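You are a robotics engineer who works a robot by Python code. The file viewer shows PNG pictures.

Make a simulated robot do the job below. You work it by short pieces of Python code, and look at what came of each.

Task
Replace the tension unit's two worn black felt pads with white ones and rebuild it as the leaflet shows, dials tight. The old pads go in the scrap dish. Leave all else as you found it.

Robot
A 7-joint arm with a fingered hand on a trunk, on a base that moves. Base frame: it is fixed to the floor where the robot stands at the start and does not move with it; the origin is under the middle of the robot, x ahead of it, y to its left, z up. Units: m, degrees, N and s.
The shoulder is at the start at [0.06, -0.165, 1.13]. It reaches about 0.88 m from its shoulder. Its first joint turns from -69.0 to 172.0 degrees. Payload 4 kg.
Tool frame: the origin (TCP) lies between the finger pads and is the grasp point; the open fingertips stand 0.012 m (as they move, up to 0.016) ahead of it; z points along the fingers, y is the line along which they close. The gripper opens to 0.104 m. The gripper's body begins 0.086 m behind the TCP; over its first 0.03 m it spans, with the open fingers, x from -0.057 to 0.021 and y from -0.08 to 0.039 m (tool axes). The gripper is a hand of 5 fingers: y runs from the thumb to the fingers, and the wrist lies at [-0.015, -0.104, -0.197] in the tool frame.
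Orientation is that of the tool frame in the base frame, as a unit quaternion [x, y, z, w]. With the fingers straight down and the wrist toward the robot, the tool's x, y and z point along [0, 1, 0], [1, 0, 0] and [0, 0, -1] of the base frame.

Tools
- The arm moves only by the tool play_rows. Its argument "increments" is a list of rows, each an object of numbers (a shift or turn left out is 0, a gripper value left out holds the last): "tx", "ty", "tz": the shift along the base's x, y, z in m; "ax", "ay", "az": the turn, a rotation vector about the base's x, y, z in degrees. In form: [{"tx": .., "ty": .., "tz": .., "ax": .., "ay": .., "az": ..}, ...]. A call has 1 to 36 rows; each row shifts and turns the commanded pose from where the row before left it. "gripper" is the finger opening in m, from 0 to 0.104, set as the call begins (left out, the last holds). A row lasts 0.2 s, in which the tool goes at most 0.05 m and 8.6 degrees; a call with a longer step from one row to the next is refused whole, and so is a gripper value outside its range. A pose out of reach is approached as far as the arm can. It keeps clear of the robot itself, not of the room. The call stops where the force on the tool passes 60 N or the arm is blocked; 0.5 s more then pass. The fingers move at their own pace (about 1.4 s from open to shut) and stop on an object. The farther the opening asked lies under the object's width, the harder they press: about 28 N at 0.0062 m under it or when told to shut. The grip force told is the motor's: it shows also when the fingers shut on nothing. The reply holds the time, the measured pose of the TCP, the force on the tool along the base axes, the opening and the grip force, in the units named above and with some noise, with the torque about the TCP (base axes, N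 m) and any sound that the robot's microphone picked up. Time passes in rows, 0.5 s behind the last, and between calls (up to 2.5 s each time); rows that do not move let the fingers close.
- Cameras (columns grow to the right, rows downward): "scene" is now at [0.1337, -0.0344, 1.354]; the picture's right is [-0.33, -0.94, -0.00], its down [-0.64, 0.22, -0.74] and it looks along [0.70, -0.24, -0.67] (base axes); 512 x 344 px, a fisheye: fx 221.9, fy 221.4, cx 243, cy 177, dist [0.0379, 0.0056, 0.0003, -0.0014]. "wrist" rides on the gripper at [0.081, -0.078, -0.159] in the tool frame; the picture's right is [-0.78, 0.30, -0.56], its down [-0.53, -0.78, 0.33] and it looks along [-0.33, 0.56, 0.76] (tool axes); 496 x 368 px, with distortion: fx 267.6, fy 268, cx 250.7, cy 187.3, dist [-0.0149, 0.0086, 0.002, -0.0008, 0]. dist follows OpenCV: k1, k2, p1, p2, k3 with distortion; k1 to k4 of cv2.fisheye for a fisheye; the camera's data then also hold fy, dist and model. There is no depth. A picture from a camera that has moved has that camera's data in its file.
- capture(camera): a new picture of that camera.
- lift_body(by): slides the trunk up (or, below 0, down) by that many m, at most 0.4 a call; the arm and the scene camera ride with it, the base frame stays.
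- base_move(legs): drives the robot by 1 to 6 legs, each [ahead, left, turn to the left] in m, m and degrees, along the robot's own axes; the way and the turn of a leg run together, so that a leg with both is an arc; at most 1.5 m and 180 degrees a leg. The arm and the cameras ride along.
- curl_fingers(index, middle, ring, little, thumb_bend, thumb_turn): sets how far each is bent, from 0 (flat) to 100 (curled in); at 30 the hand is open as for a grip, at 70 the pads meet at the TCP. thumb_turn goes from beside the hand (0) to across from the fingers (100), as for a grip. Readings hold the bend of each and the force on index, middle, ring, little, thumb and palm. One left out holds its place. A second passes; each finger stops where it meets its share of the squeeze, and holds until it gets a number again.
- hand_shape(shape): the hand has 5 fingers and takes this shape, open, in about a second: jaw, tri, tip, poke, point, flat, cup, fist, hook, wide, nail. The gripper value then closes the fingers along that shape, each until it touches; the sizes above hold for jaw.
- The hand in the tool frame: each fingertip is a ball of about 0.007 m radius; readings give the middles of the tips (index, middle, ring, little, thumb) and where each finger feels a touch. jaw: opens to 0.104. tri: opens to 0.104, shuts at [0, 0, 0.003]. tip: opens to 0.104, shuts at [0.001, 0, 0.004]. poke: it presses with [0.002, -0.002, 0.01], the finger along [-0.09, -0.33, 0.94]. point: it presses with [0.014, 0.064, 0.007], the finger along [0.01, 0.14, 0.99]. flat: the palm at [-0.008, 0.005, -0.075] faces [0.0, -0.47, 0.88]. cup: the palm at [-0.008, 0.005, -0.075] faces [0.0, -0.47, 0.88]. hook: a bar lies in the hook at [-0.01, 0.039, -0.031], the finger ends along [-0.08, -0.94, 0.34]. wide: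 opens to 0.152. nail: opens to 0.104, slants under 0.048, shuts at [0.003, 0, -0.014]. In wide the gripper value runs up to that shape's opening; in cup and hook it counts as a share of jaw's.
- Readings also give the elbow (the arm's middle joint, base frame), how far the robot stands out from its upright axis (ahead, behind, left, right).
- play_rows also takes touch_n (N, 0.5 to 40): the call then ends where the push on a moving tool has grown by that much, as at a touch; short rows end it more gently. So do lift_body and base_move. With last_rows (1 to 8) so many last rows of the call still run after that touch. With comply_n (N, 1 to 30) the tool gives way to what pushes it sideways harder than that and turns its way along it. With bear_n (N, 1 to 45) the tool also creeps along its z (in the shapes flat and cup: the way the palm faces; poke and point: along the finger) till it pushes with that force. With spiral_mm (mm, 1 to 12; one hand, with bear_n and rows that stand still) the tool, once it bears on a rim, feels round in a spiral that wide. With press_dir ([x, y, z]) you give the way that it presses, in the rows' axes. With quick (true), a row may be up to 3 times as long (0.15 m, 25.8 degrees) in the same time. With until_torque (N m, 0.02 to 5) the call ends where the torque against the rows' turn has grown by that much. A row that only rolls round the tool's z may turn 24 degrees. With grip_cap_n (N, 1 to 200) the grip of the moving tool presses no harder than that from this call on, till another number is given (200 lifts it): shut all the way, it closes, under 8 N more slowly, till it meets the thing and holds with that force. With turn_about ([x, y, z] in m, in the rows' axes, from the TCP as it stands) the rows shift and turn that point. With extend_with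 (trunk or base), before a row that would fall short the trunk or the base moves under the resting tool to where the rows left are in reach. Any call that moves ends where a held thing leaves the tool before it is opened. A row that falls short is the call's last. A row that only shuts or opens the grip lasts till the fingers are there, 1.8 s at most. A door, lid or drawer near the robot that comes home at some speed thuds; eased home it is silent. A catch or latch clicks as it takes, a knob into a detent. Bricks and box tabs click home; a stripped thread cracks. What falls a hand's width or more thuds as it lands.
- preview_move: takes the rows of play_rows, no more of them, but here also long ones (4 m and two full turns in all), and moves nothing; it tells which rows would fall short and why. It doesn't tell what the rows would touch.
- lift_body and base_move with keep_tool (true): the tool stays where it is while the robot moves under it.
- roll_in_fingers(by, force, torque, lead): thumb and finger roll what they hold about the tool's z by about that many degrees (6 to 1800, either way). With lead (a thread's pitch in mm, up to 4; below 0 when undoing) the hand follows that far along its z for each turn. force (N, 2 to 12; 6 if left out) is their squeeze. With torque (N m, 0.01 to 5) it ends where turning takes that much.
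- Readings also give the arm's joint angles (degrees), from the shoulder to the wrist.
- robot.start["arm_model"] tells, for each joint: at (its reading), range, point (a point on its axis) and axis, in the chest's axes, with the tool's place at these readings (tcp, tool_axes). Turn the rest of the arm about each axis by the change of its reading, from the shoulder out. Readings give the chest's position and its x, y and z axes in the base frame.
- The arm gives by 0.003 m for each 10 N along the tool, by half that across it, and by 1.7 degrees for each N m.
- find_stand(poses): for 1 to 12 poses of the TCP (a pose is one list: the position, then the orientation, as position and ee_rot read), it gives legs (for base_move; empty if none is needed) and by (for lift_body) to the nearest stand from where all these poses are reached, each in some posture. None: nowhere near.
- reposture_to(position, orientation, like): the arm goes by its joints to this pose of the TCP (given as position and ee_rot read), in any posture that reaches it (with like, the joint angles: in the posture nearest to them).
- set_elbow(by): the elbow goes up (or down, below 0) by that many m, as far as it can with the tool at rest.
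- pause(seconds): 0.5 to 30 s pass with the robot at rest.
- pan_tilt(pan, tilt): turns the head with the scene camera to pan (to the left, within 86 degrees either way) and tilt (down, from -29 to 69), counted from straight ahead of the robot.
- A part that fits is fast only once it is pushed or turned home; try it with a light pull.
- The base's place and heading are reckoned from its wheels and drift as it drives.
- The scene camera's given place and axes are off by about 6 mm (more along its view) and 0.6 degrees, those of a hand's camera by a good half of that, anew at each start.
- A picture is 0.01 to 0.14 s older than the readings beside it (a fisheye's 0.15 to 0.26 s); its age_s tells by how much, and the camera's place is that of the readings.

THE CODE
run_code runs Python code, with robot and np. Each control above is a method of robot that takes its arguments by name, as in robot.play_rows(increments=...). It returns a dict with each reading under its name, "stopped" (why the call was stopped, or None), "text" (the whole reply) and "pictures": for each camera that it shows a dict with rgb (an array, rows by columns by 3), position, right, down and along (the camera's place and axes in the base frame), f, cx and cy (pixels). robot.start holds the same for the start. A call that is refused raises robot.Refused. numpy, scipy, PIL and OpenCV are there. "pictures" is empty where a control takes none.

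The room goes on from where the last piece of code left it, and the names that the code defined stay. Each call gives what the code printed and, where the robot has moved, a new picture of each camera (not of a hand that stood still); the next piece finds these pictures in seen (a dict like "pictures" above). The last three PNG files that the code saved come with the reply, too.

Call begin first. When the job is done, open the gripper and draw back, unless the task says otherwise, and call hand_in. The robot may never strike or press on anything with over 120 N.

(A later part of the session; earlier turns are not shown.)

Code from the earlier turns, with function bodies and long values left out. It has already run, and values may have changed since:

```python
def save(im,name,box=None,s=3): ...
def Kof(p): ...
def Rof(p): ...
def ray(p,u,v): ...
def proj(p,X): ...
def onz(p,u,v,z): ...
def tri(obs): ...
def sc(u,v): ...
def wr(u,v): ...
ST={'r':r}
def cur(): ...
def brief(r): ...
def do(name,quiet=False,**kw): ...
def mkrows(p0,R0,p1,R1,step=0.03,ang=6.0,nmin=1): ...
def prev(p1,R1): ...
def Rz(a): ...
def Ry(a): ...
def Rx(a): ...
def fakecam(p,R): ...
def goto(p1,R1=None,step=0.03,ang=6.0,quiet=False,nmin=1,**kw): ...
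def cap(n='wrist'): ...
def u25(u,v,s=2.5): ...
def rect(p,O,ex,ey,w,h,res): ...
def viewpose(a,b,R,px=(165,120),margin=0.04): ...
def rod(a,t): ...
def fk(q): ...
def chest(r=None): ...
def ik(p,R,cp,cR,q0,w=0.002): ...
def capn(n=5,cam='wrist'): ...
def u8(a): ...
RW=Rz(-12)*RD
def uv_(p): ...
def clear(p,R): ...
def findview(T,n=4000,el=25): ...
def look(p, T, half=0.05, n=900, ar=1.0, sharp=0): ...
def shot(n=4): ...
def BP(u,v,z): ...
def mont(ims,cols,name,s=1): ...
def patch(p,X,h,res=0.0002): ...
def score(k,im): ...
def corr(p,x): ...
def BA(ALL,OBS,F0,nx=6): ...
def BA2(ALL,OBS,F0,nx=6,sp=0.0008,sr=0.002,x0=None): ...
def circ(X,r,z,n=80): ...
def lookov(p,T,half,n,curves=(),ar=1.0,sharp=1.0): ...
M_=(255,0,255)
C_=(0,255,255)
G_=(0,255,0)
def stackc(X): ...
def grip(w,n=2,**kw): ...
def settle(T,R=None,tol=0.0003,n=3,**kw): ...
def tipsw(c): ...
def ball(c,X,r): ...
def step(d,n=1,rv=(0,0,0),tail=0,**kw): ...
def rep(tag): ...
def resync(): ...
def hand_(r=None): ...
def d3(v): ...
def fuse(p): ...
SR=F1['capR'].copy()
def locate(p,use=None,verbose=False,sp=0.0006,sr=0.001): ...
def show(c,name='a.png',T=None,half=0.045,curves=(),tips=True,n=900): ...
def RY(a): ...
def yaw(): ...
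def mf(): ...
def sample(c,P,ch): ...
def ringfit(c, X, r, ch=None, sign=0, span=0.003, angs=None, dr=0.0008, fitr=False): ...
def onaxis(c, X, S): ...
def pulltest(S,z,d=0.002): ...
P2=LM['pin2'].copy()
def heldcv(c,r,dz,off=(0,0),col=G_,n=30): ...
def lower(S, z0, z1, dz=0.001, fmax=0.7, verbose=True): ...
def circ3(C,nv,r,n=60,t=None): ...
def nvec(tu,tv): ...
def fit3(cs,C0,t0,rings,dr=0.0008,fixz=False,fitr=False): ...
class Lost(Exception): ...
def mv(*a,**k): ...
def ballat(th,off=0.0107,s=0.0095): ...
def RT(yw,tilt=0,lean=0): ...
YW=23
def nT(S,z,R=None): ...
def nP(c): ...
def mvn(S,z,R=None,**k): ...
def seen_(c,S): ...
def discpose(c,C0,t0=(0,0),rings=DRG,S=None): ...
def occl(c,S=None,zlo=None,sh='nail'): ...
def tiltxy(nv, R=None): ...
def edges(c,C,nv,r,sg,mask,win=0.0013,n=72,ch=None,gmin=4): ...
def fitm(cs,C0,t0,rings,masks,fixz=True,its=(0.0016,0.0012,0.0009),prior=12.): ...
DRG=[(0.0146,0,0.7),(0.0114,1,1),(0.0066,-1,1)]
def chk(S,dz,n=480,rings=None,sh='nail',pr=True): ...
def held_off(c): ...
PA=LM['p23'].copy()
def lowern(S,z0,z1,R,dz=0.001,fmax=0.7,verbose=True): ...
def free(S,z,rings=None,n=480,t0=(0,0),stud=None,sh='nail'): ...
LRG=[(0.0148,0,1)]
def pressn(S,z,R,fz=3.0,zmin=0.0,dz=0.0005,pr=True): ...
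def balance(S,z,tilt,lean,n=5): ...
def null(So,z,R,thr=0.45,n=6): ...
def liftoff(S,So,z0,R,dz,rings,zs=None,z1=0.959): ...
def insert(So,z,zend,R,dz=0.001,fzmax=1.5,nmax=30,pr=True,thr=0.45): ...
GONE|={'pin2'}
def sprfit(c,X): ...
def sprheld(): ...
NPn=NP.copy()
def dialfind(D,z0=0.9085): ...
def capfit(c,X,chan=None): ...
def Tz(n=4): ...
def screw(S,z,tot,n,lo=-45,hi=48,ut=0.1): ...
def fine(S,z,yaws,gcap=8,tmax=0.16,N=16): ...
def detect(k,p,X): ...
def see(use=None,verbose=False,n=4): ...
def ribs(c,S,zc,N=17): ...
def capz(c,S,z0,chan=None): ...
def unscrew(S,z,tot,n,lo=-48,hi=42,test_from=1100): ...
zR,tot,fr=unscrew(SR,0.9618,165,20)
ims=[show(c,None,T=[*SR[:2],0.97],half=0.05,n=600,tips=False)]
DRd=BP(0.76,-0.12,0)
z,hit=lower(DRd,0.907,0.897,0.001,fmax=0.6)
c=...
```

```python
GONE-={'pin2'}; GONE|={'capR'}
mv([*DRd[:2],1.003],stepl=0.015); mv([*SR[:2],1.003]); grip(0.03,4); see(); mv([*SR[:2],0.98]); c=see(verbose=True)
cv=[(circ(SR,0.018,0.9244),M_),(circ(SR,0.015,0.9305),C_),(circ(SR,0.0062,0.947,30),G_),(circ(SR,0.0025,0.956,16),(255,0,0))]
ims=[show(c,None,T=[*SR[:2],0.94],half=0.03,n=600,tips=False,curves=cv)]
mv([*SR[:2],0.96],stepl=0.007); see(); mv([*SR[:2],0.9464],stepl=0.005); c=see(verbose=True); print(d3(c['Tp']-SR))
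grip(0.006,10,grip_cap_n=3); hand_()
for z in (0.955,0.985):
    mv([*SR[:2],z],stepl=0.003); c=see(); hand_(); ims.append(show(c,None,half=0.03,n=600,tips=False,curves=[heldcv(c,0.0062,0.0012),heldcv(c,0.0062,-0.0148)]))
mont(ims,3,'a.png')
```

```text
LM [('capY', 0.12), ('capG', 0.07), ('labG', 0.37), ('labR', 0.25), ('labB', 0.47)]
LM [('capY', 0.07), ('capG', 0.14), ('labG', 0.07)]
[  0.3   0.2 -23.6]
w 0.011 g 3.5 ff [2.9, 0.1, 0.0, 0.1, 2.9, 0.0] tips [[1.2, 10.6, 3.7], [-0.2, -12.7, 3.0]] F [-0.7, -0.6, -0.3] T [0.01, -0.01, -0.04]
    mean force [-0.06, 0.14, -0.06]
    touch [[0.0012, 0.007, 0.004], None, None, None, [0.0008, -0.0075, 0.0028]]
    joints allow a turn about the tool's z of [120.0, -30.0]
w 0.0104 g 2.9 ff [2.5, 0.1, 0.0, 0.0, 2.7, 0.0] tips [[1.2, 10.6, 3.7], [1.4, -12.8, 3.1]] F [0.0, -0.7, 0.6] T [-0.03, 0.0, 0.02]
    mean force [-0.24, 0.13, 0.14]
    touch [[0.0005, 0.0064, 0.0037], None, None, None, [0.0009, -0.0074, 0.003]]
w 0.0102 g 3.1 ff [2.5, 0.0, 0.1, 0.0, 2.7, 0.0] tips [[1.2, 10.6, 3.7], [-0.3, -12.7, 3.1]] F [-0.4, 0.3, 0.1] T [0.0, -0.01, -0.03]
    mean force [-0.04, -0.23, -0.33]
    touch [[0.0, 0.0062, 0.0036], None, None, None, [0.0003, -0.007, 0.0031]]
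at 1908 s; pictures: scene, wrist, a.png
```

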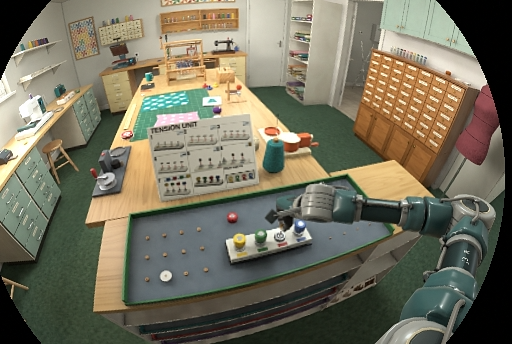

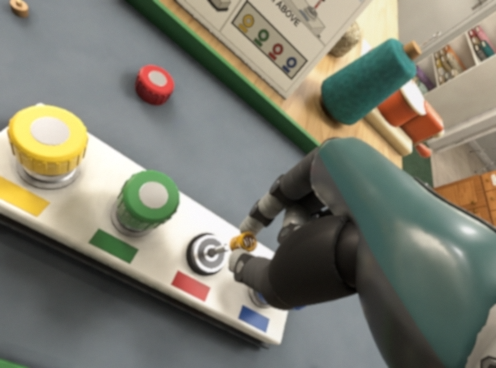

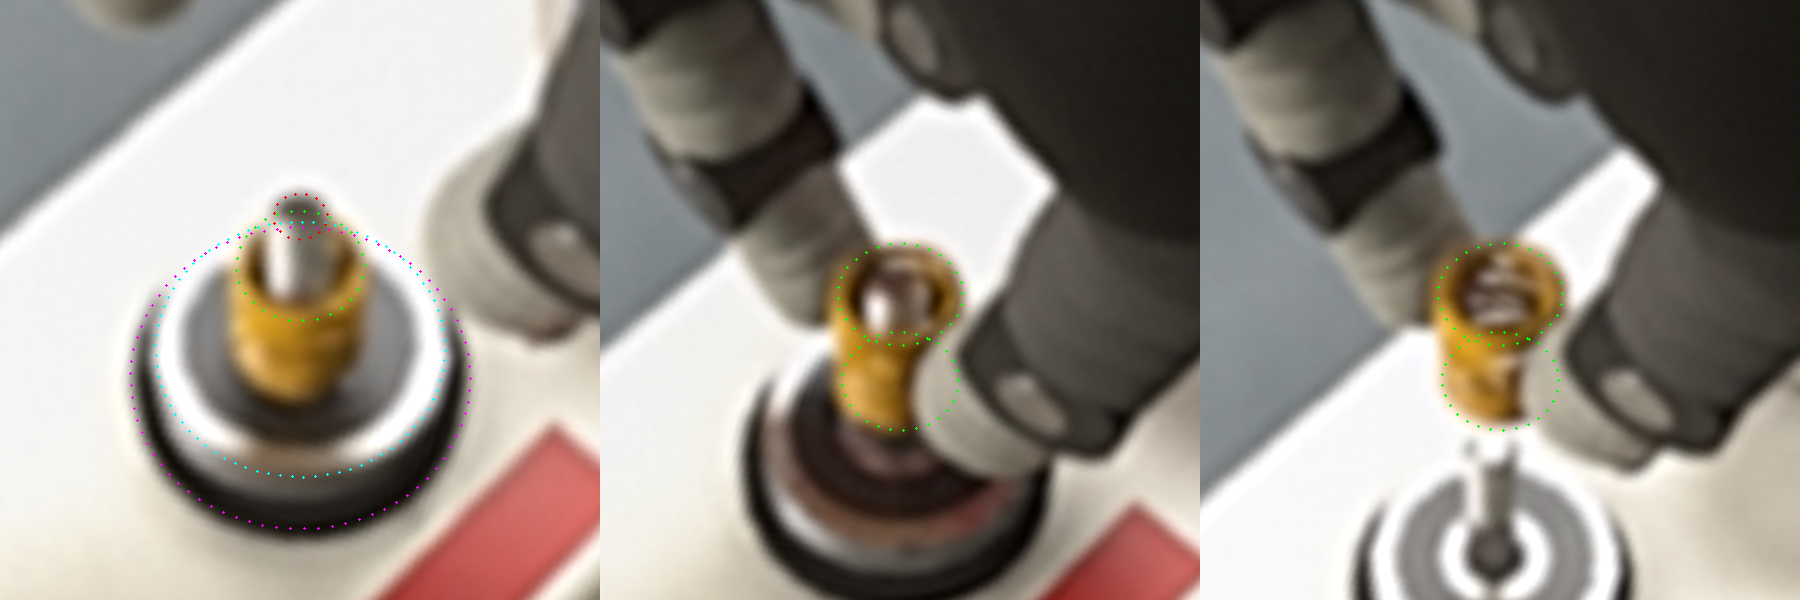

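```python
mv([*SR[:2],1.005]); mv([*P2[:2],1.005],stepl=0.02); mv([*P2[:2],0.94],stepl=0.015); see(); mv([*P2[:2],0.922],stepl=0.006); c=see(verbose=True); print(d3(c['Tp']-P2))
mv([*P2[:2],0.912],stepl=0.004); z,hit=lower(P2,0.912,0.899,0.0015); ims=[]
if hit and z<0.9025:
    mv([*P2[:2],z+0.0008]); grip(0.03,5); mv([*P2[:2],0.93],stepl=0.007); GONE|={'pin2'}; c=see(); ims.append(show(c,None,T=[*P2[:2],0.895],half=0.03,n=600,tips=False))
    mv([*P2[:2],1.01]); do('hand_shape',shape='nail',quiet=True); grip(0.04,4); NP=NPn.copy()
    RL=RT(YW,-0.6,6); print(prev(nT(SR,0.925,RL),RL)[:80])
    mvn(SR,1.01,RL); mvn(SR,0.975,RL); c=see(verbose=True); print(seen_(c,SR),ST['r']['joint angles'])
    ims.append(show(c,None,T=[*SR[:2],0.94],half=0.06,n=600,tips=False))
    mont(ims,2,'a.png')
```

```text
LM [('pin1', 0.01)]
[-0.4 -0.8 29.7]
  z 0.9105 [-0.21 -0.13 -0.29]
  z 0.909 [ 0.1   0.09 -0.09]
  z 0.9075 [-0.06  0.19 -0.04]
  z 0.906 [-0.04  0.04 -0.4 ]
  z 0.9045 [ 0.14 -0.11  0.06]
  z 0.903 [ 0.29  0.32 -0.22]
  z 0.9015 [-0.06 -0.37  0.45]
  z 0.9 [ 0.08 -0.19  1.15]
every row is in reach
fingertips at the last pose, as now bent (base frame): [[0
LM [('capG', 0.41), ('labY', 0.29), ('labG', 0.33), ('labR', 0.02), ('p33', 0.25), ('p34', 0.17), ('p24', 0.09)]
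[  1.1  -1.2 975.3] [68.3, 75.5, -86.4, 107.8, 89.3, -37.8, -6.5]
at 1939 s; pictures: scene, wrist, a.png
```

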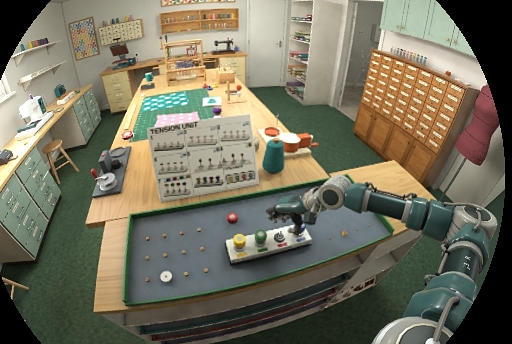

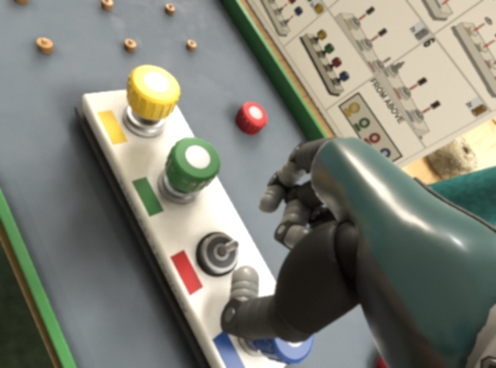

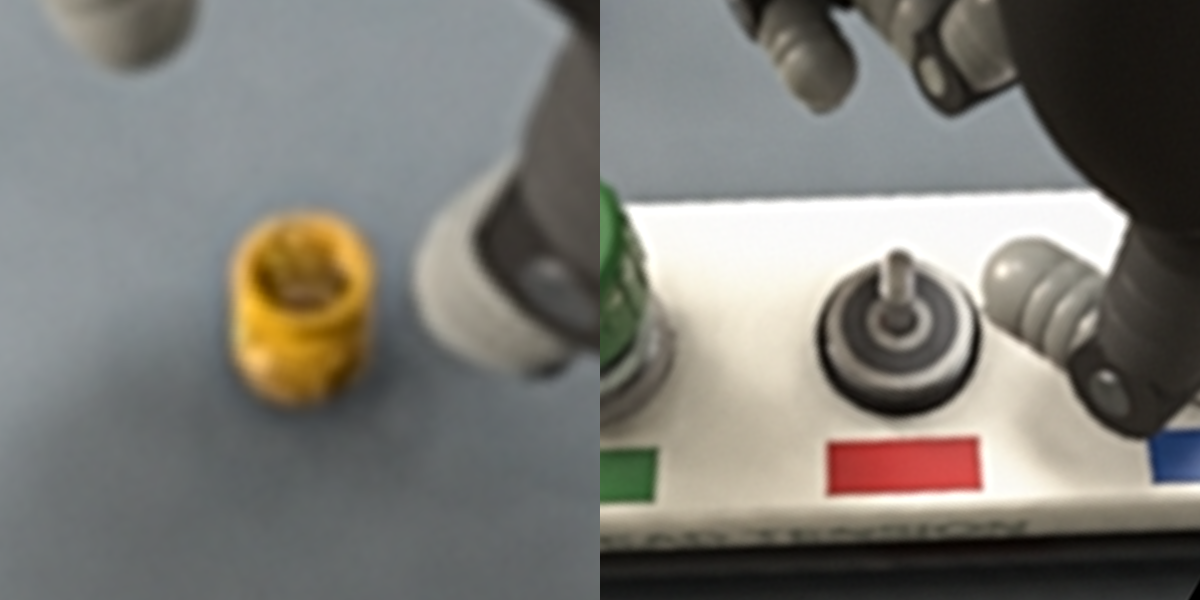

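```python
def chk(S,dz,n=480,rings=None,sh='nail',pr=True):
    rings=rings or DRG
    c=see(); P=nP(c); m=occl(c,S,P[2]+dz,sh); r_=ST['r']; ft=np.array(r_['fingertips']); y0=(ft[0,1]+ft[4,1])/2*0.7
    C,nv,s=fitm(c,P+[0,0,dz]+c['TR'].apply([0.0003,y0,0])*[1,1,0],(0,0),rings,m)
    if pr: print('nail',seen_(c,S if S is not None else P),'off',(c['TR'].inv().apply(C-P)*1000).round(1),'tilt xy',tiltxy(nv),round(s,2),'w',r_['width'],'ff',r_['finger forces'][0],r_['finger forces'][1],r_['finger forces'][4],'F',r_['mean force'],'touch',[r_['touch'][i] for i in(0,4)] if r_.get('touch') else None)
    ims.append(show(c,None,T=P,half=0.024,n=n,tips=False,curves=[(circ3(C+nv*(g[3] if len(g)>3 else 0),nv,g[0],40),G_) for g in rings])); c['C']=C;c['nv']=nv; return c
RL=RT(YW,-0.6,11); S_=SR
SRo=SR+RL.apply([0,0.0008,0])*[1,1,0]
mvn(SRo,0.965,RL); see(); mvn(SRo,0.945,RL,stepl=0.005,touch_n=3); c=see(); print(seen_(c,SR),ST['r']['finger forces'])
mvn(SRo,0.933,RL,stepl=0.003,touch_n=3); c=see(verbose=True); print(seen_(c,SR),ST['r']['finger forces'])
mvn(SRo,0.928,RL,stepl=0.002); c=see(); print(seen_(c,SR)); hand_()
grip(0.012,14,grip_cap_n=3); hand_()
ims=[]; chk(SR,0.002)
mvn(SRo,0.931,RL,stepl=0.001); So=null(SRo.copy(),0.931,RL); print(d3(So-SR)); chk(SR,0.002)
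mvn(So,0.936,RL,stepl=0.001); So=null(So,0.936,RL); c=chk(SR,0.002)
mont(ims,3,'a.png')
```

```text
[  0.5   1.2 945.5] [0.1, 0.1, 0.0, 0.0, 0.0, 0.1]
LM [('capG', 0.58), ('labY', 0.19), ('labG', 0.13), ('labR', 0.17), ('p34', 0.11)]
[  0.2   0.5 933.8] [0.1, 0.0, 0.0, 0.1, 0.0, 0.0]
[  0.1   0.4 927.7]
w 0.0404 g 0.1 ff [0.0, 0.1, 0.1, 0.1, 0.0, 0.1] tips [[0.8, 27.4, -13.4], [0.3, -28.2, -15.2]] F [0.2, 0.1, -0.9] T [-0.01, 0.0, 0.01]
    mean force [0.21, -0.15, 0.06]
w 0.0242 g 3.1 ff [4.4, 0.0, 0.1, 0.0, 1.7, 0.0] tips [[2.8, 16.7, -13.3], [2.2, -22.1, -15.2]] F [2.4, 1.1, 2.5] T [0.01, 0.03, 0.0]
    mean force [1.53, 0.04, 1.97]
    touch [[0.003, 0.0131, -0.0093], None, None, None, [0.0041, -0.0158, -0.0098]]
    joints allow a turn about the tool's z of [0.0, -160.0]
nail [  0.9   0.7 928.8] off [ 0.8 -0.6 -1.9] tilt xy [  6.8 -11. ] 0.21 w 0.0242 ff 4.3 0.1 1.9 F [2.57, 0.5, 2.77] touch [[0.0021, 0.0134, -0.0092], [0.0039, -0.0151, -0.0101]]
[1.8 1.1 0. ]
nail [  1.2   1.7 930.8] off [ 0.5 -1.9 -2. ] tilt xy [ 3.1 -5.5] 0.23 w 0.0215 ff 4.9 0.0 4.7 F [0.34, 0.22, 0.29] touch [[0.0042, 0.0119, -0.0082], [0.0011, -0.0162, -0.008]]
nail [  1.7   1.2 935.2] off [ 0.6 -2.  -2. ] tilt xy [-3.2 -5.2] 0.25 w 0.0214 ff 4.4 0.0 4.7 F [-0.23, 0.03, -0.13] touch [[0.0029, 0.0122, -0.0073], [0.001, -0.0154, -0.0077]]
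at 1957 s; pictures: scene, wrist, a.png
```

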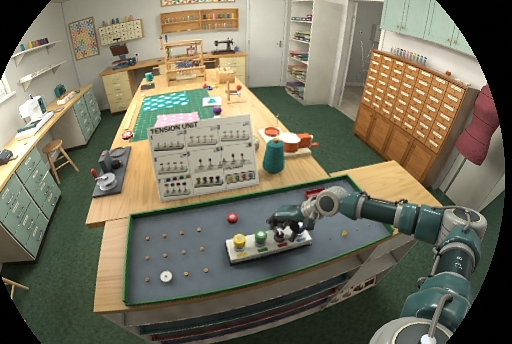

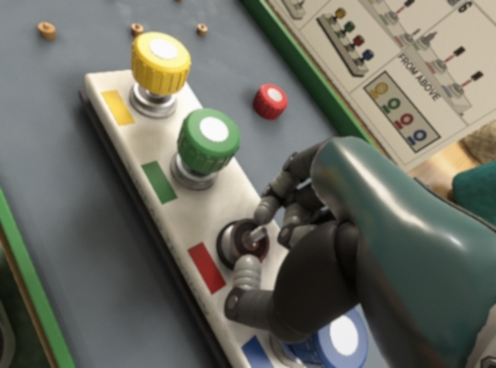

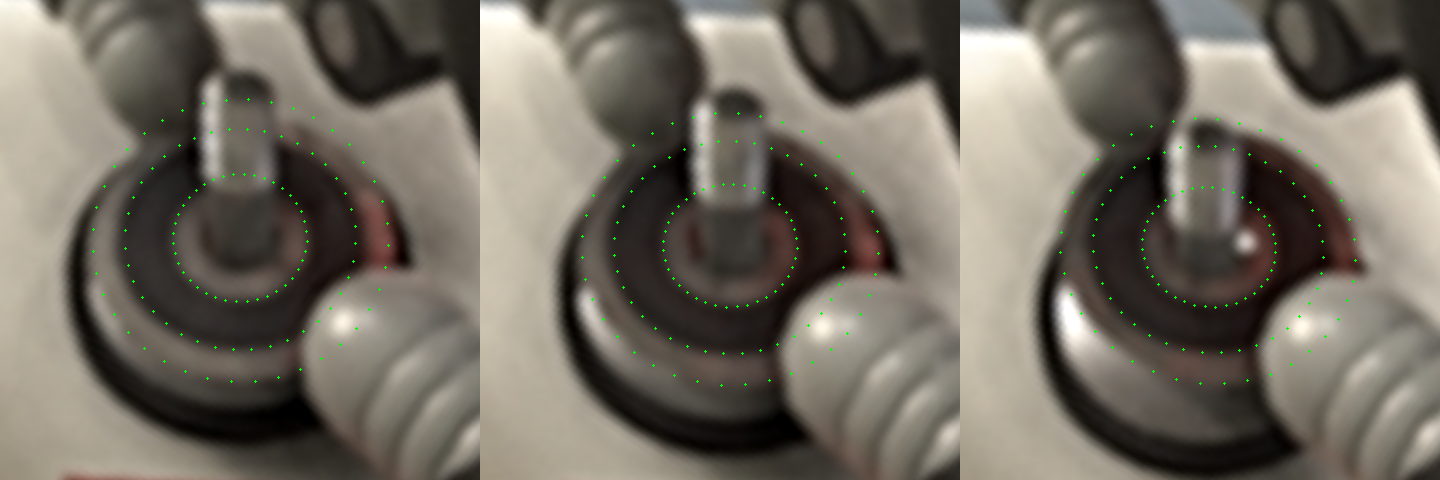

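```python
ims=[]; So,c=liftoff(SR,So,0.936,RL,0.002,DRG,z1=0.958)
mvn(So,0.968,RL,stepl=0.002); c=chk(None,0.002)
def carry(So,Tg,R,zc=0.985):
    mvn(So,zc,R,stepl=0.006); a=uv_(So)[0];b=uv_(Tg)[0]
    mvn(BP(0.685,a[1],0) if a[1]<-0.15 else So,zc,R,stepl=0.012)
    if b[1]<-0.15: mvn(BP(0.685,b[1],0),zc,R,stepl=0.015)
    mvn(Tg,zc,R,stepl=0.015)
ho=(SR-So)*[1,1,0]; print(d3(ho),d3(held_off(c)))
carry(So,PA-ho,RL); mvn(PA-ho,0.93,RL,stepl=0.01); c=chk(None,0.002); print(d3(c['C']-PA)); ho=0.5*(ho+held_off(c))
mvn(PA-ho,0.912,RL,stepl=0.005); c=chk(None,0.002); print(d3(c['C']-PA))
mvn(PA-ho,0.903,RL,stepl=0.003); c=chk(None,0.002); print(d3(c['C']-PA),c['nlm'])
mont([ims[-5],ims[-4],ims[-3],ims[-1]],4,'a.png')
```

```text
[1.8 1.1 0. ]
nail [  1.6   1.2 935.3] off [ 0.6 -1.9 -2. ] tilt xy [-4.1 -5.1] 0.23 w 0.0214 ff 4.4 0.0 4.7 F [-0.06, 0.14, -0.29] touch [[0.0033, 0.0121, -0.0072], [0.0018, -0.0165, -0.0087]]
nail [  0.9   0.5 940.3] off [ 1.1 -1.8 -1.9] tilt xy [-3.5 -1.9] 0.16 w 0.0195 ff 6.4 0.0 5.9 F [-0.44, 0.27, -0.36] touch [[0.0006, 0.0104, -0.0081], [0.004, -0.0149, -0.0082]]
nail [  1.5   0.4 943.7] off [ 1.1 -1.8 -1.9] tilt xy [-3.5 -3. ] 0.21 w 0.0186 ff 6.3 0.0 5.4 F [0.46, -0.32, 0.15] touch [[0.0012, 0.0116, -0.0079], [0.0036, -0.0148, -0.0085]]
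nail [  1.5   0.8 947.8] off [ 1.2 -1.8 -1.8] tilt xy [-3.2 -2.2] 0.18 w 0.0186 ff 6.8 0.0 5.5 F [-0.54, -0.44, -0.28] touch [[0.0005, 0.0111, -0.0085], [0.0037, -0.0149, -0.008]]
nail [  1.5   0.9 951.8] off [ 0.9 -1.8 -1.9] tilt xy [-4.4 -3.7] 0.17 w 0.0184 ff 4.4 0.1 4.2 F [0.28, 0.09, -0.31] touch [[0.0018, 0.0111, -0.009], [0.0034, -0.0147, -0.0089]]
nail [  1.6   0.7 955.9] off [ 0.8 -1.4 -1.9] tilt xy [-4.4 -5.7] 0.21 w 0.0183 ff 5.0 0.0 4.7 F [-0.02, 0.13, -0.04] touch [[-0.0005, 0.0106, -0.0085], [0.0041, -0.0154, -0.0095]]
nail [  1.6   0.9 959.6] off [ 0.8 -1.1 -1.9] tilt xy [-4.8 -2. ] 0.14 w 0.0183 ff 5.0 0.0 4.6 F [-0.05, 0.36, -0.4] touch [[0.0002, 0.0111, -0.0089], [0.0033, -0.0153, -0.0088]]
nail [  0.    0.  967.9] off [ 0.8 -1.2 -1.9] tilt xy [-3.4 -3.8] 0.2 w 0.0183 ff 5.1 0.0 4.8 F [-0.09, 0.45, -0.06] touch [[-0.0005, 0.0106, -0.0092], [0.0038, -0.0147, -0.0093]]
[-2.4 -0.8  0. ] [-1.2 -0.4  0. ]
nail [  0.    0.  930.3] off [ 0.8 -1.2 -1.9] tilt xy [-0.9 -5.9] 0.24 w 0.0183 ff 5.5 0.0 5.1 F [-0.03, -0.22, -0.32] touch [[0.0012, 0.0119, -0.0089], [0.0033, -0.0153, -0.0082]]
[ 1.   1.9 40.5]
nail [  0.    0.  912.7] off [ 0.8 -1.1 -1.9] tilt xy [-1.6 -5.9] 0.21 w 0.0183 ff 5.5 0.0 5.3 F [0.16, 0.03, -0.02] touch [[0.0008, 0.0109, -0.009], [0.0034, -0.0147, -0.0079]]
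[ 0.4  0.7 22.8]
nail [  0.    0.  902.7] off [ 0.9 -1.  -1.9] tilt xy [-1.3 -4.1] 0.27 w 0.0183 ff 5.5 0.0 5.3 F [0.01, 0.22, -0.16] touch [[0.0012, 0.011, -0.0094], [0.0043, -0.0148, -0.0074]]
[ 0.6  0.5 12.8] 6
at 1996 s; pictures: scene, wrist, a.png
```

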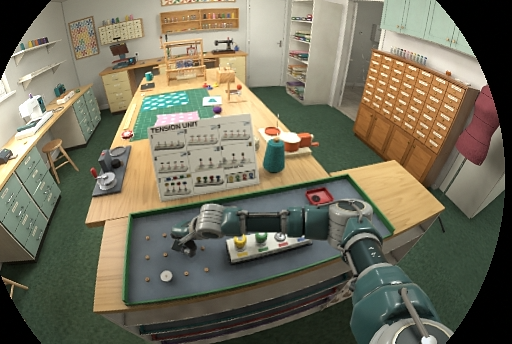

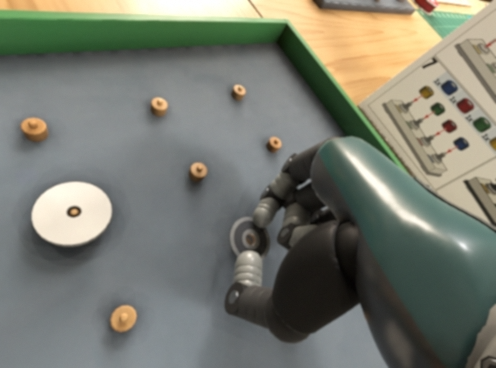

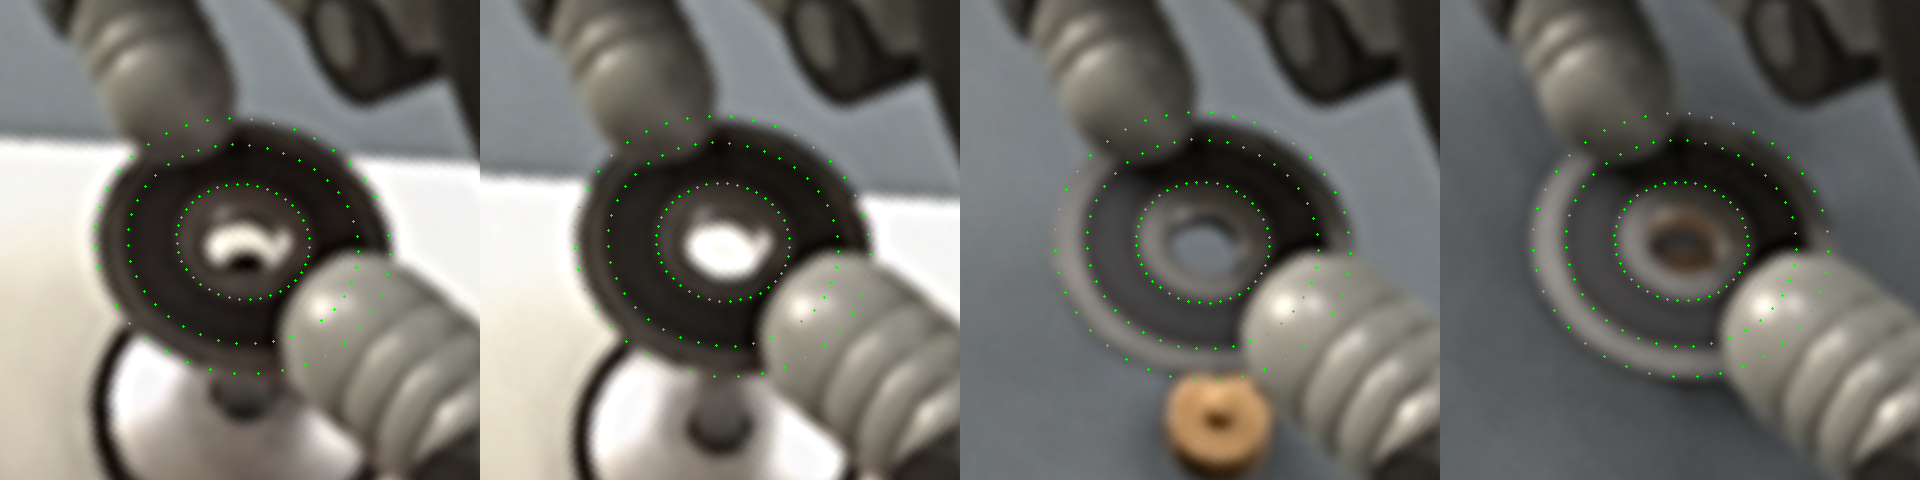

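```python
RL=RT(YW,-0.6,5.5); ho=held_off(c); mvn(PA-ho,0.903,RL,ang=2); ims=[]; c=chk(None,0.002); print(d3(c['C']-PA)); ho=held_off(c)
S_=PA; So,z,st=insert(PA-ho,0.901,0.893,RL,dz=0.0008,fzmax=0.7); print(st,z)
c=chk(None,0.002); print(d3(c['C']-PA))
if st=='blocked' and z<0.8975:
    mvn(So,z+0.0006,RL); grip(0.03,4); grip(0.042,4); GONE|={'p23'}; mvn(So,0.925,RL,stepl=0.005); free(PA,0.8975)
mont(ims,3,'a.png')
```

```text
nail [  0.    0.  902.8] off [ 0.9 -1.  -1.9] tilt xy [ 4.2 -4.2] 0.24 w 0.0183 ff 5.5 0.1 5.3 F [-0.1, 0.31, 0.02] touch [[0.0008, 0.0104, -0.0098], [0.0041, -0.0144, -0.0082]]
[-0.6  0.3 13. ]
  z 0.901 at [ 1.2 -0. ] F [0.06 0.04 0.04] 5.4 5.3
  z 0.9002 at [ 1.2 -0. ] F [-0.13  0.01 -0.31] 5.6 5.2
  z 0.8994 at [ 1.2 -0. ] F [0.26 0.16 0.02] 5.4 5.3
  z 0.8986 at [ 1.2 -0. ] F [-0.04  0.04 -0.2 ] 5.6 5.3
  z 0.8978 at [ 1.2 -0. ] F [ 0.17  0.   -0.16] 5.5 5.3
  z 0.897 at [ 1.2 -0. ] F [-0.08 -0.18  0.15] 5.6 5.3
  z 0.8962 at [ 1.2 -0. ] F [-0.16 -0.1   0.04] 5.6 5.4
  z 0.8954 at [ 1.2 -0. ] F [0.17 0.   0.66] 5.7 6.0
  z 0.8946 at [ 1.2 -0. ] F [-0.44 -0.28  2.78] 5.8 8.2
blocked 0.8945999999999998
nail [  0.    0.  895.4] off [ 0.9 -1.  -1.9] tilt xy [ 4.9 -4.6] 0.22 w 0.0187 ff 5.8 0.0 8.1 F [-0.52, -0.31, 3.14] touch [[0.0015, 0.0114, -0.0089], [0.0043, -0.015, -0.0092]]
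[-0.9  0.8  5.6]
free off [-0.7  0.7  0. ] tilt xy [ 5.  -6.7] 0.23
at 2017 s; pictures: scene, wrist, a.png
```

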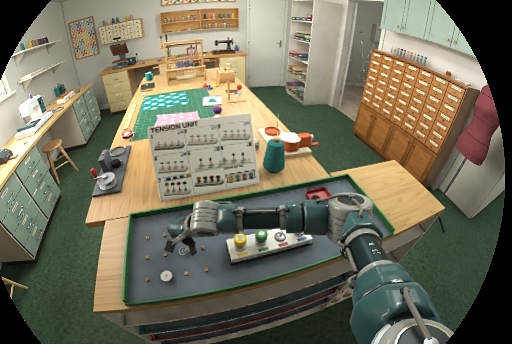

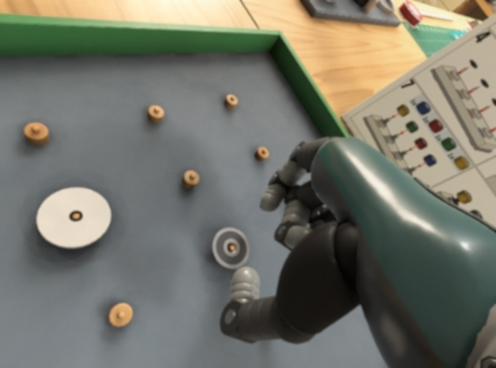

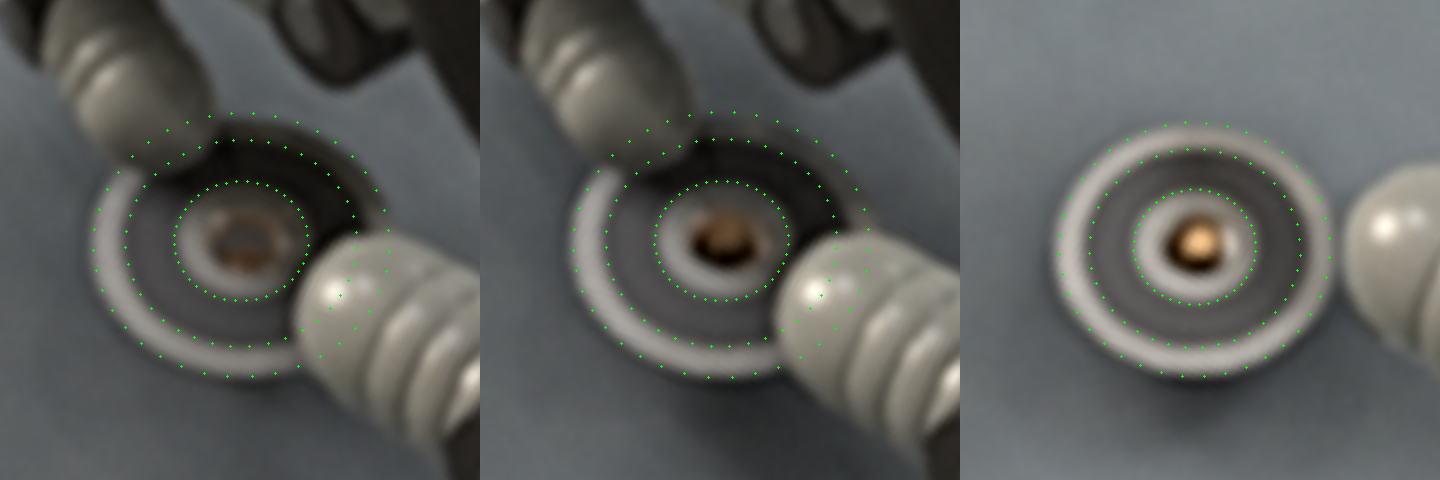

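```python
RL=RT(YW,-0.5,6); S_=SR
mvn(So,0.99,RL,stepl=0.015); mvn(SR,0.99,RL); grip(0.025,4); hand_()
mvn(SR,0.965,RL); c=see(verbose=True); ims=[]; free(SR,0.9245,rings=LRG,stud=SR)
mvn(SR,0.94,RL,stepl=0.005); c=see(); print(seen_(c,SR),ST['r']['finger forces'])
mvn(SR,0.931,RL,stepl=0.003); c=see(); print(seen_(c,SR)); mvn(SR,0.929,RL); c=see(); print(seen_(c,SR))
z=pressn(SR,0.927,RL,zmin=0.9215)
z,tilt=balance(SR,z,-0.5,6); RL=RT(YW,tilt,6); c=see(); print(seen_(c,SR)); hand_()
ims.append(show(c,None,T=[*SR[:2],0.925],half=0.026,n=480,tips=False)); mont(ims,2,'a.png')
```

```text
w 0.0252 g 0.0 ff [0.0, 0.1, 0.1, 0.0, 0.1, 0.0] tips [[1.6, 20.1, -14.1], [1.7, -19.8, -14.6]] F [-0.4, 0.0, 0.0] T [0.02, 0.01, 0.0]
    mean force [-0.12, 0.13, -0.15]
    joints allow a turn about the tool's z of [160.0, -170.0]
LM [('capG', 0.44), ('labY', 0.2), ('labG', 0.31), ('labR', 0.06), ('p34', 0.16), ('p24', 0.03)]
free off [-0.5  1.   0. ] tilt xy [-3.1 -3. ] 0.09
[  0.4  -0.4 939.4] [0.1, 0.1, 0.1, 0.1, 0.1, 0.1]
[ -0.7   1.2 930.2]
[ -0.7   0.  928.7]
   0.9245 [-0.1, 0.19, 0.88] 0.1 0.0 0.5 None [-0.0019, -0.0168, -0.0079]
   0.924 [0.26, -0.01, 1.66] 0.1 0.0 2.5 None [-0.0009, -0.0153, -0.0072]
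   0.9235 [-0.89, 0.07, 3.36] 0.0 0.1 3.5 None [-0.0002, -0.0171, -0.0081]
  tilt 0.1 0.9235 [-0.69, 0.01, 2.32] [0.0, 0.0, 0.1, 0.0, 2.4, 0.1] [None, None, None, None, [-0.0007, -0.0165, -0.0069]]
  tilt 0.7 0.9232 [-0.02, -0.56, 3.39] [1.7, 0.0, 0.0, 0.1, 2.4, 0.0] [[0.0053, 0.0145, -0.0054], None, None, None, [0.0006, -0.0156, -0.0074]]
[  0.9   0.9 924.7]
w 0.0248 g 0.0 ff [2.4, 0.0, 0.0, 0.0, 0.9, 0.0] tips [[1.4, 18.4, -14.4], [2.2, -20.9, -14.5]] F [-0.5, 0.2, 2.8] T [0.02, -0.01, -0.02]
    mean force [-1.21, -0.2, 4.05]
    touch [[0.0053, 0.0148, -0.0058], None, None, None, [-0.0003, -0.0159, -0.0067]]
at 2040 s; pictures: scene, wrist, a.png
```

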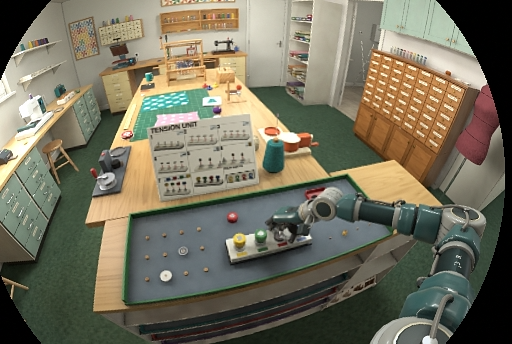

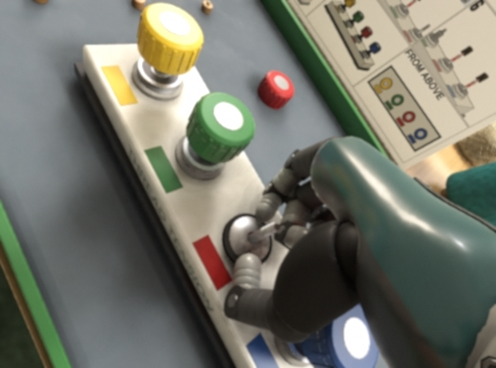

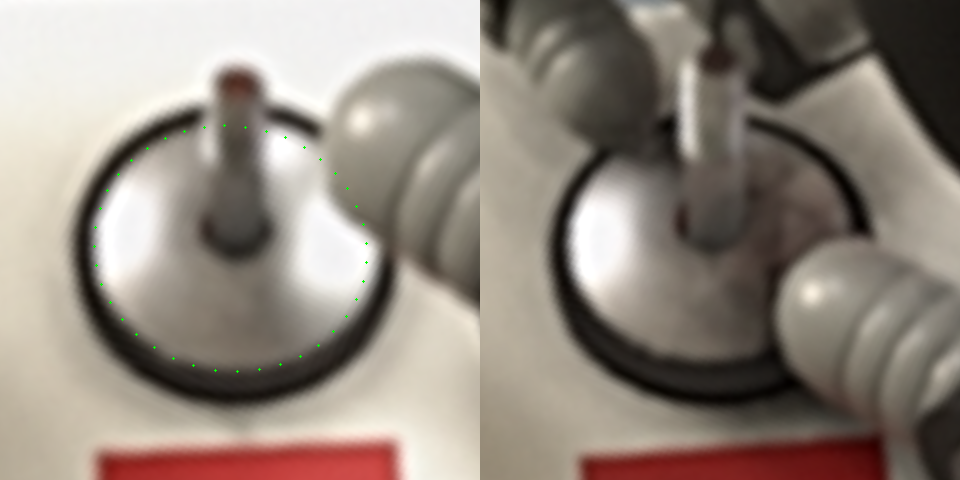

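```python
grip(0.012,10,grip_cap_n=5); hand_()
ims=[]; chk(SR,0.0005,rings=LRG)
mvn(SR,0.9262,RL,stepl=0.001); So=null(SR.copy(),0.9262,RL); print(d3(So-SR)); chk(SR,0.0005,rings=LRG)
for zz in (0.930,0.934):
    mvn(So,zz,RL,stepl=0.001); So=null(So,zz,RL); c=chk(SR,0.0005,rings=LRG)
mont(ims,4,'a.png')
```

```text
w 0.0218 g 4.8 ff [4.3, 0.1, 0.0, 0.0, 5.6, 0.1] tips [[3.4, 18.3, -13.7], [2.3, -17.4, -15.8]] F [1.1, -0.8, 4.2] T [-0.04, 0.04, 0.03]
    mean force [-0.18, -0.32, 3.97]
    touch [[0.0039, 0.0144, -0.0067], None, None, None, [-0.0002, -0.0127, -0.0086]]
    joints allow a turn about the tool's z of [0.0, -170.0]
nail [  1.2   0.7 924.9] off [ 1.3 -0.3 -0.4] tilt xy [ 2.8 -1.6] 0.12 w 0.0218 ff 4.4 0.0 5.4 F [0.43, -0.6, 3.86] touch [[0.0043, 0.0141, -0.007], [0.0007, -0.0122, -0.0094]]
[1.7 0.2 0. ]
nail [  2.4   0.3 927. ] off [ 2.6 -0.9 -0.2] tilt xy [12.   2.7] 0.09 w 0.0085 ff 1.1 0.0 3.4 F [-0.6, -0.26, 4.02] touch [[0.0052, 0.0081, -0.0083], [0.0, -0.0062, -0.0095]]
STOP: stopped in row 4: the held thing left the tool; the commanded pose is now the measured one
  off by [-0.4  0.6 -1.7]
Traceback (most recent call last):
  File "code113", line 6, in <module>
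    mvn(So,zz,RL,stepl=0.001); So=null(So,zz,RL); c=chk(SR,0.0005,rings=LRG)
    ~~~^^^^^^^^^^^^^^^^^^^^^^
  File "code54", line 6, in mvn
    def mvn(S,z,R=None,**k): return mv(nT(S,z,R),R or RN,**k)
                                    ~~^^^^^^^^^^^^^^^^^^^^^^^
  File "code51", line 6, in mv
    if r['stopped'] and 'left the tool' in r['stopped']: raise Lost(r['stopped'])
                                                         ^^^^^^^^^^^^^^^^^^^^^^^^
Lost: stopped in row 4: the held thing left the tool; the commanded pose is now the measured one
at 2052 s; pictures: scene, wrist
```

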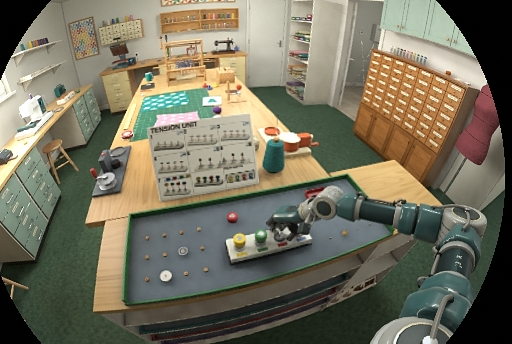

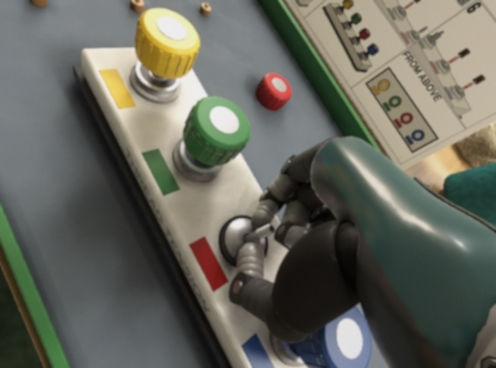

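```python
grip(0.036,4); RL=RT(YW,0,6); mvn(SR,0.935,RL,stepl=0.003); see(); grip(0.0275,4); hand_()
ims=[]; mvn(SR,0.945,RL,stepl=0.004); c=free(SR,0.9245,rings=LRG,stud=SR); Cd=c['C'].copy()
mvn(SR,0.938,RL,stepl=0.004); c=free(SR,0.9245,rings=LRG,stud=SR); Cd=0.5*(Cd+c['C']); print(d3(Cd-SR))
ft=np.array(ST['r']['fingertips']); 
Sd=SR+(Cd-SR)*[0.6,0.6,0]
mvn(Sd,0.931,RL,stepl=0.003); c=see(); print(seen_(c,Sd)); mvn(Sd,0.929,RL); c=see(); print(seen_(c,Sd))
z=pressn(Sd,0.927,RL,zmin=0.9215,fz=2.0)
c=free(SR,0.9245,rings=LRG,stud=SR); print(seen_(c,Sd),'disc in tool',(c['TR'].inv().apply(c['C']-c['Tp'])*1000).round(1)); hand_(); mont(ims,3,'a.png')
```

```text
w 0.0272 g 0.1 ff [0.1, 0.0, 0.1, 0.0, 0.1, 0.0] tips [[1.8, 20.5, -14.0], [2.3, -20.2, -14.6]] F [0.3, -0.2, -0.5] T [0.0, 0.0, 0.01]
    mean force [0.06, 0.04, 0.09]
    joints allow a turn about the tool's z of [160.0, -170.0]
free off [0.2 1.5 0. ] tilt xy [-2.5 -2.6] 0.02
free off [0.4 1.5 0. ] tilt xy [ 0.1 -1.8] 0.09
[  0.3   1.5 -44.7]
[ -0.6  -0.2 931.8]
[  0.2  -0.4 929.3]
   0.9245 [0.31, 0.23, 1.49] 1.7 0.0 1.3 [0.0062, 0.017, -0.0062] [-0.0004, -0.0155, -0.0066]
   0.924 [0.14, -0.62, 2.95] 2.2 0.1 0.1 [0.0046, 0.0163, -0.0069] None
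free off [0.4 1.3 0. ] tilt xy [ 4.  -1.9] 0.11
[ -0.8  -0.8 923.9] disc in tool [ 2.7  1.5 -7.1]
w 0.0284 g 0.1 ff [2.5, 0.0, 0.0, 0.0, 0.0, 0.0] tips [[2.7, 21.0, -14.2], [3.3, -22.2, -15.7]] F [0.4, -0.4, 2.9] T [0.02, -0.03, 0.0]
    mean force [-0.43, -0.52, 2.29]
    touch [[0.005, 0.0169, -0.0069], None, None, None, None]
at 2069 s; pictures: scene, wrist, a.png
```

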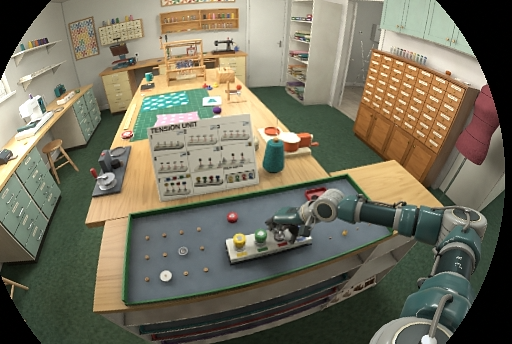

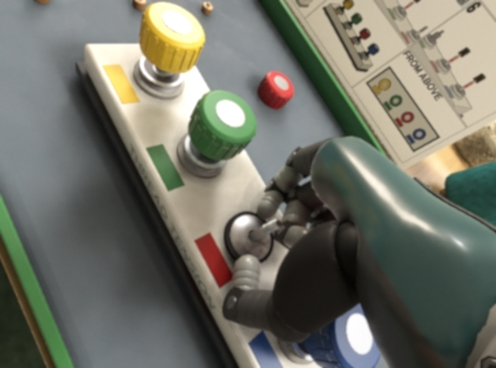

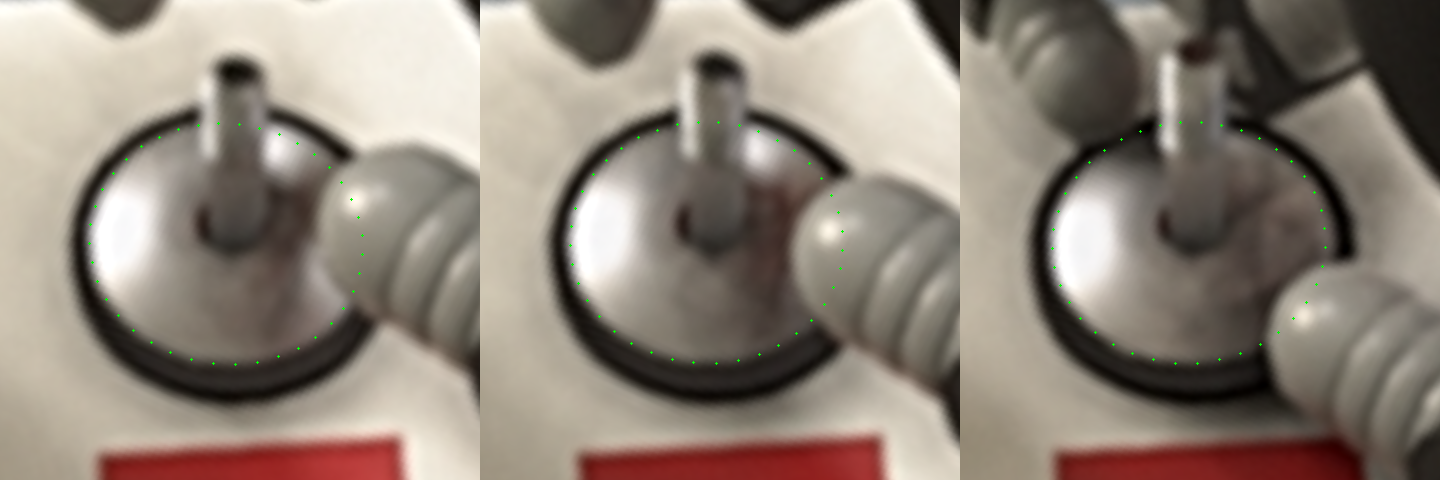

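```python
Sd2=Sd+RL.apply([0,0.0008,0])*[1,1,0]
mvn(Sd,0.926,RL); mvn(Sd2,0.926,RL); z=pressn(Sd2,0.9258,RL,zmin=0.9225,fz=0.5,dz=0.0004)
c=see(); print(seen_(c,Sd2)); hand_()
grip(0.012,12,grip_cap_n=4); hand_()
ims=[]; c=chk(SR,0.0005,rings=LRG)
if 0.019<ST['r']['width']<0.025:
    mvn(Sd2,0.927,RL,stepl=0.001); So=null(Sd2.copy(),0.927,RL); print(d3(So-SR)); chk(SR,0.0005,rings=LRG)
mont(ims,2,'a.png')
```

```text
0.9254 [-2.16, -1.49, -0.02] 0.0 0.0 2.5 None [-0.0008, -0.0163, -0.0082]
   0.925 [-2.99, -1.84, 1.0] 1.0 0.1 3.2 [0.0036, 0.0157, -0.0063] [0.0012, -0.0176, -0.0064]
[ -0.7  -0.3 924.5]
w 0.0269 g 0.0 ff [0.6, 0.1, 0.0, 0.0, 3.6, 0.0] tips [[1.6, 21.3, -13.7], [2.6, -22.2, -15.0]] F [-2.7, -2.5, 1.6] T [0.04, -0.04, -0.01]
    mean force [-3.03, -1.81, 1.8]
    touch [[0.0035, 0.0156, -0.0069], None, None, None, [-0.0006, -0.0163, -0.0069]]
w 0.0236 g 3.7 ff [4.6, 0.0, 0.0, 0.0, 8.0, 0.0] tips [[1.9, 17.7, -13.8], [1.6, -22.2, -13.9]] F [-3.5, -0.8, 3.0] T [0.01, 0.0, 0.03]
    mean force [-3.7, -1.76, 2.01]
    touch [[0.0046, 0.0139, -0.0066], None, None, None, [0.0012, -0.0161, -0.007]]
    joints allow a turn about the tool's z of [0.0, -170.0]
nail [ -0.    0.8 924.7] off [-0.1 -0.3 -0.5] tilt xy [ 3.2 -1.4] 0.11 w 0.0236 ff 4.5 0.1 7.9 F [-3.89, -2.0, 2.51] touch [[0.0043, 0.0139, -0.0069], [0.0009, -0.0156, -0.0068]]
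STOP: stopped in row 3: the held thing left the tool; the commanded pose is now the measured one
  off by [-1.8  0.  -2.3]
Traceback (most recent call last):
  File "code115", line 8, in <module>
    mvn(Sd2,0.927,RL,stepl=0.001); So=null(Sd2.copy(),0.927,RL); print(d3(So-SR)); chk(SR,0.0005,rings=LRG)
    ~~~^^^^^^^^^^^^^^^^^^^^^^^^^^
  File "code54", line 6, in mvn
    def mvn(S,z,R=None,**k): return mv(nT(S,z,R),R or RN,**k)
                                    ~~^^^^^^^^^^^^^^^^^^^^^^^
  File "code51", line 6, in mv
    if r['stopped'] and 'left the tool' in r['stopped']: raise Lost(r['stopped'])
                                                         ^^^^^^^^^^^^^^^^^^^^^^^^
Lost: stopped in row 3: the held thing left the tool; the commanded pose is now the measured one
at 2078 s; pictures: scene, wrist
```

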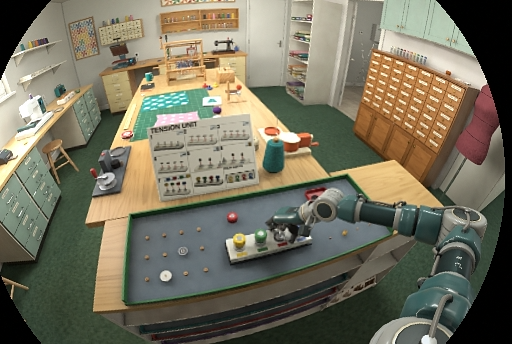

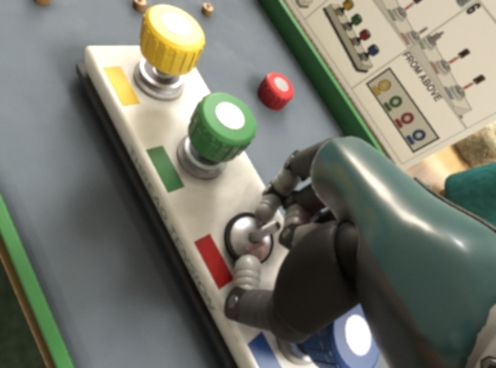

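```python
def landnails(S,Sd,tilt=-0.1,lean=6,tries=5):
    for k in range(tries):
        R=RT(YW,tilt,lean)
        mvn(Sd,0.930,R,stepl=0.003)
        for j in range(3):
            c=see(); C,nv,s=fitm(c,np.array([Sd[0],Sd[1],0.9245]),(0,0),LRG,occl(c,S,0.9245),prior=1.0); e=(C-nP(c))*[1,1,0]
            print(' try',k,'disc-nails',(R.inv().apply(e)*1000).round(1),'disc at',d3((C-S)*[1,1,0])[:2])
            Sd=C.copy()
            if np.linalg.norm(e)<0.0005: break
            mvn(Sd,0.930,R)
        z=pressn(Sd,0.9268,R,zmin=0.9225,fz=2.0); z,tilt=balance(Sd,z,tilt,lean,3); R=RT(YW,tilt,lean)
        c=see(); C,nv,s=fitm(c,np.array([Sd[0],Sd[1],0.9245]),(0,0),LRG,occl(c,S,0.9245),prior=1.0); Ct=c['TR'].inv().apply(C-c['Tp']); r=ST['r']; f=np.array(r['mean force'])
        t=r.get('touch') or [None]*5; rad=[None if t[i] is None else round(1000*np.hypot(t[i][0]-Ct[0],t[i][1]-Ct[1]),1) for i in (0,4)]
        print(' landed z',round(z,4),'disc in tool',(Ct*1000).round(1),'touch radii',rad,'F',f,r['finger forces'])
        if None not in rad and min(rad)>15.2 and abs(Ct[1])<0.0009 and np.hypot(f[0],f[1])<1.3: return Sd,z,R,True
    return Sd,z,R,False
grip(0.036,4); mvn(Sd,0.934,RL,stepl=0.003); grip(0.027,4); hand_()
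Sd,z,RL,ok=landnails(SR,Sd); print(ok)
ims=[]; free(SR,0.9245,rings=LRG,stud=SR); mont(ims,1,'a.png')
```

```text
w 0.0261 g 0.1 ff [0.0, 0.0, 0.0, 0.0, 0.0, 0.0] tips [[2.3, 20.8, -12.9], [1.9, -21.8, -15.9]] F [0.5, -0.6, -0.4] T [0.0, 0.04, 0.02]
    mean force [0.2, 0.11, -0.1]
    joints allow a turn about the tool's z of [160.0, -170.0]
 try 0 disc-nails [ 0.5 -0.9  0.1] disc at [0.2 0.7]
 try 0 disc-nails [-0.1  0.9 -0. ] disc at [0.2 0.6]
 try 0 disc-nails [-0.5 -0.2 -0.1] disc at [0.2 0.6]
   0.9253 [-0.3, 0.15, 0.55] 0.1 0.1 0.9 None [0.0024, -0.0164, -0.0066]
   0.9248 [-0.06, -0.33, 1.12] 0.5 0.0 0.7 [0.0028, 0.0156, -0.0065] [0.0006, -0.0169, -0.0069]
   0.9243 [-0.36, 0.19, 1.25] 0.3 0.0 1.3 None [-0.0008, -0.0164, -0.008]
   0.9238 [0.0, -0.31, 1.67] 0.7 0.1 2.6 [-0.0024, 0.0165, -0.0063] [-0.0026, -0.0163, -0.0069]
   0.9233 [0.91, -0.27, 2.55] 0.9 0.0 2.6 [-0.0024, 0.0159, -0.0082] [-0.0016, -0.017, -0.008]
 landed z 0.9233 disc in tool [ 2.4  0.4 -6.5] touch radii [np.float64(16.0), np.float64(18.3)] F [ 0.85 -0.03  2.15] [0.9, 0.0, 0.1, 0.1, 4.5, 0.0]
True
free off [0.6 0.9 0. ] tilt xy [3.8 1.9] 0.12
at 2096 s; pictures: scene, wrist, a.png
```

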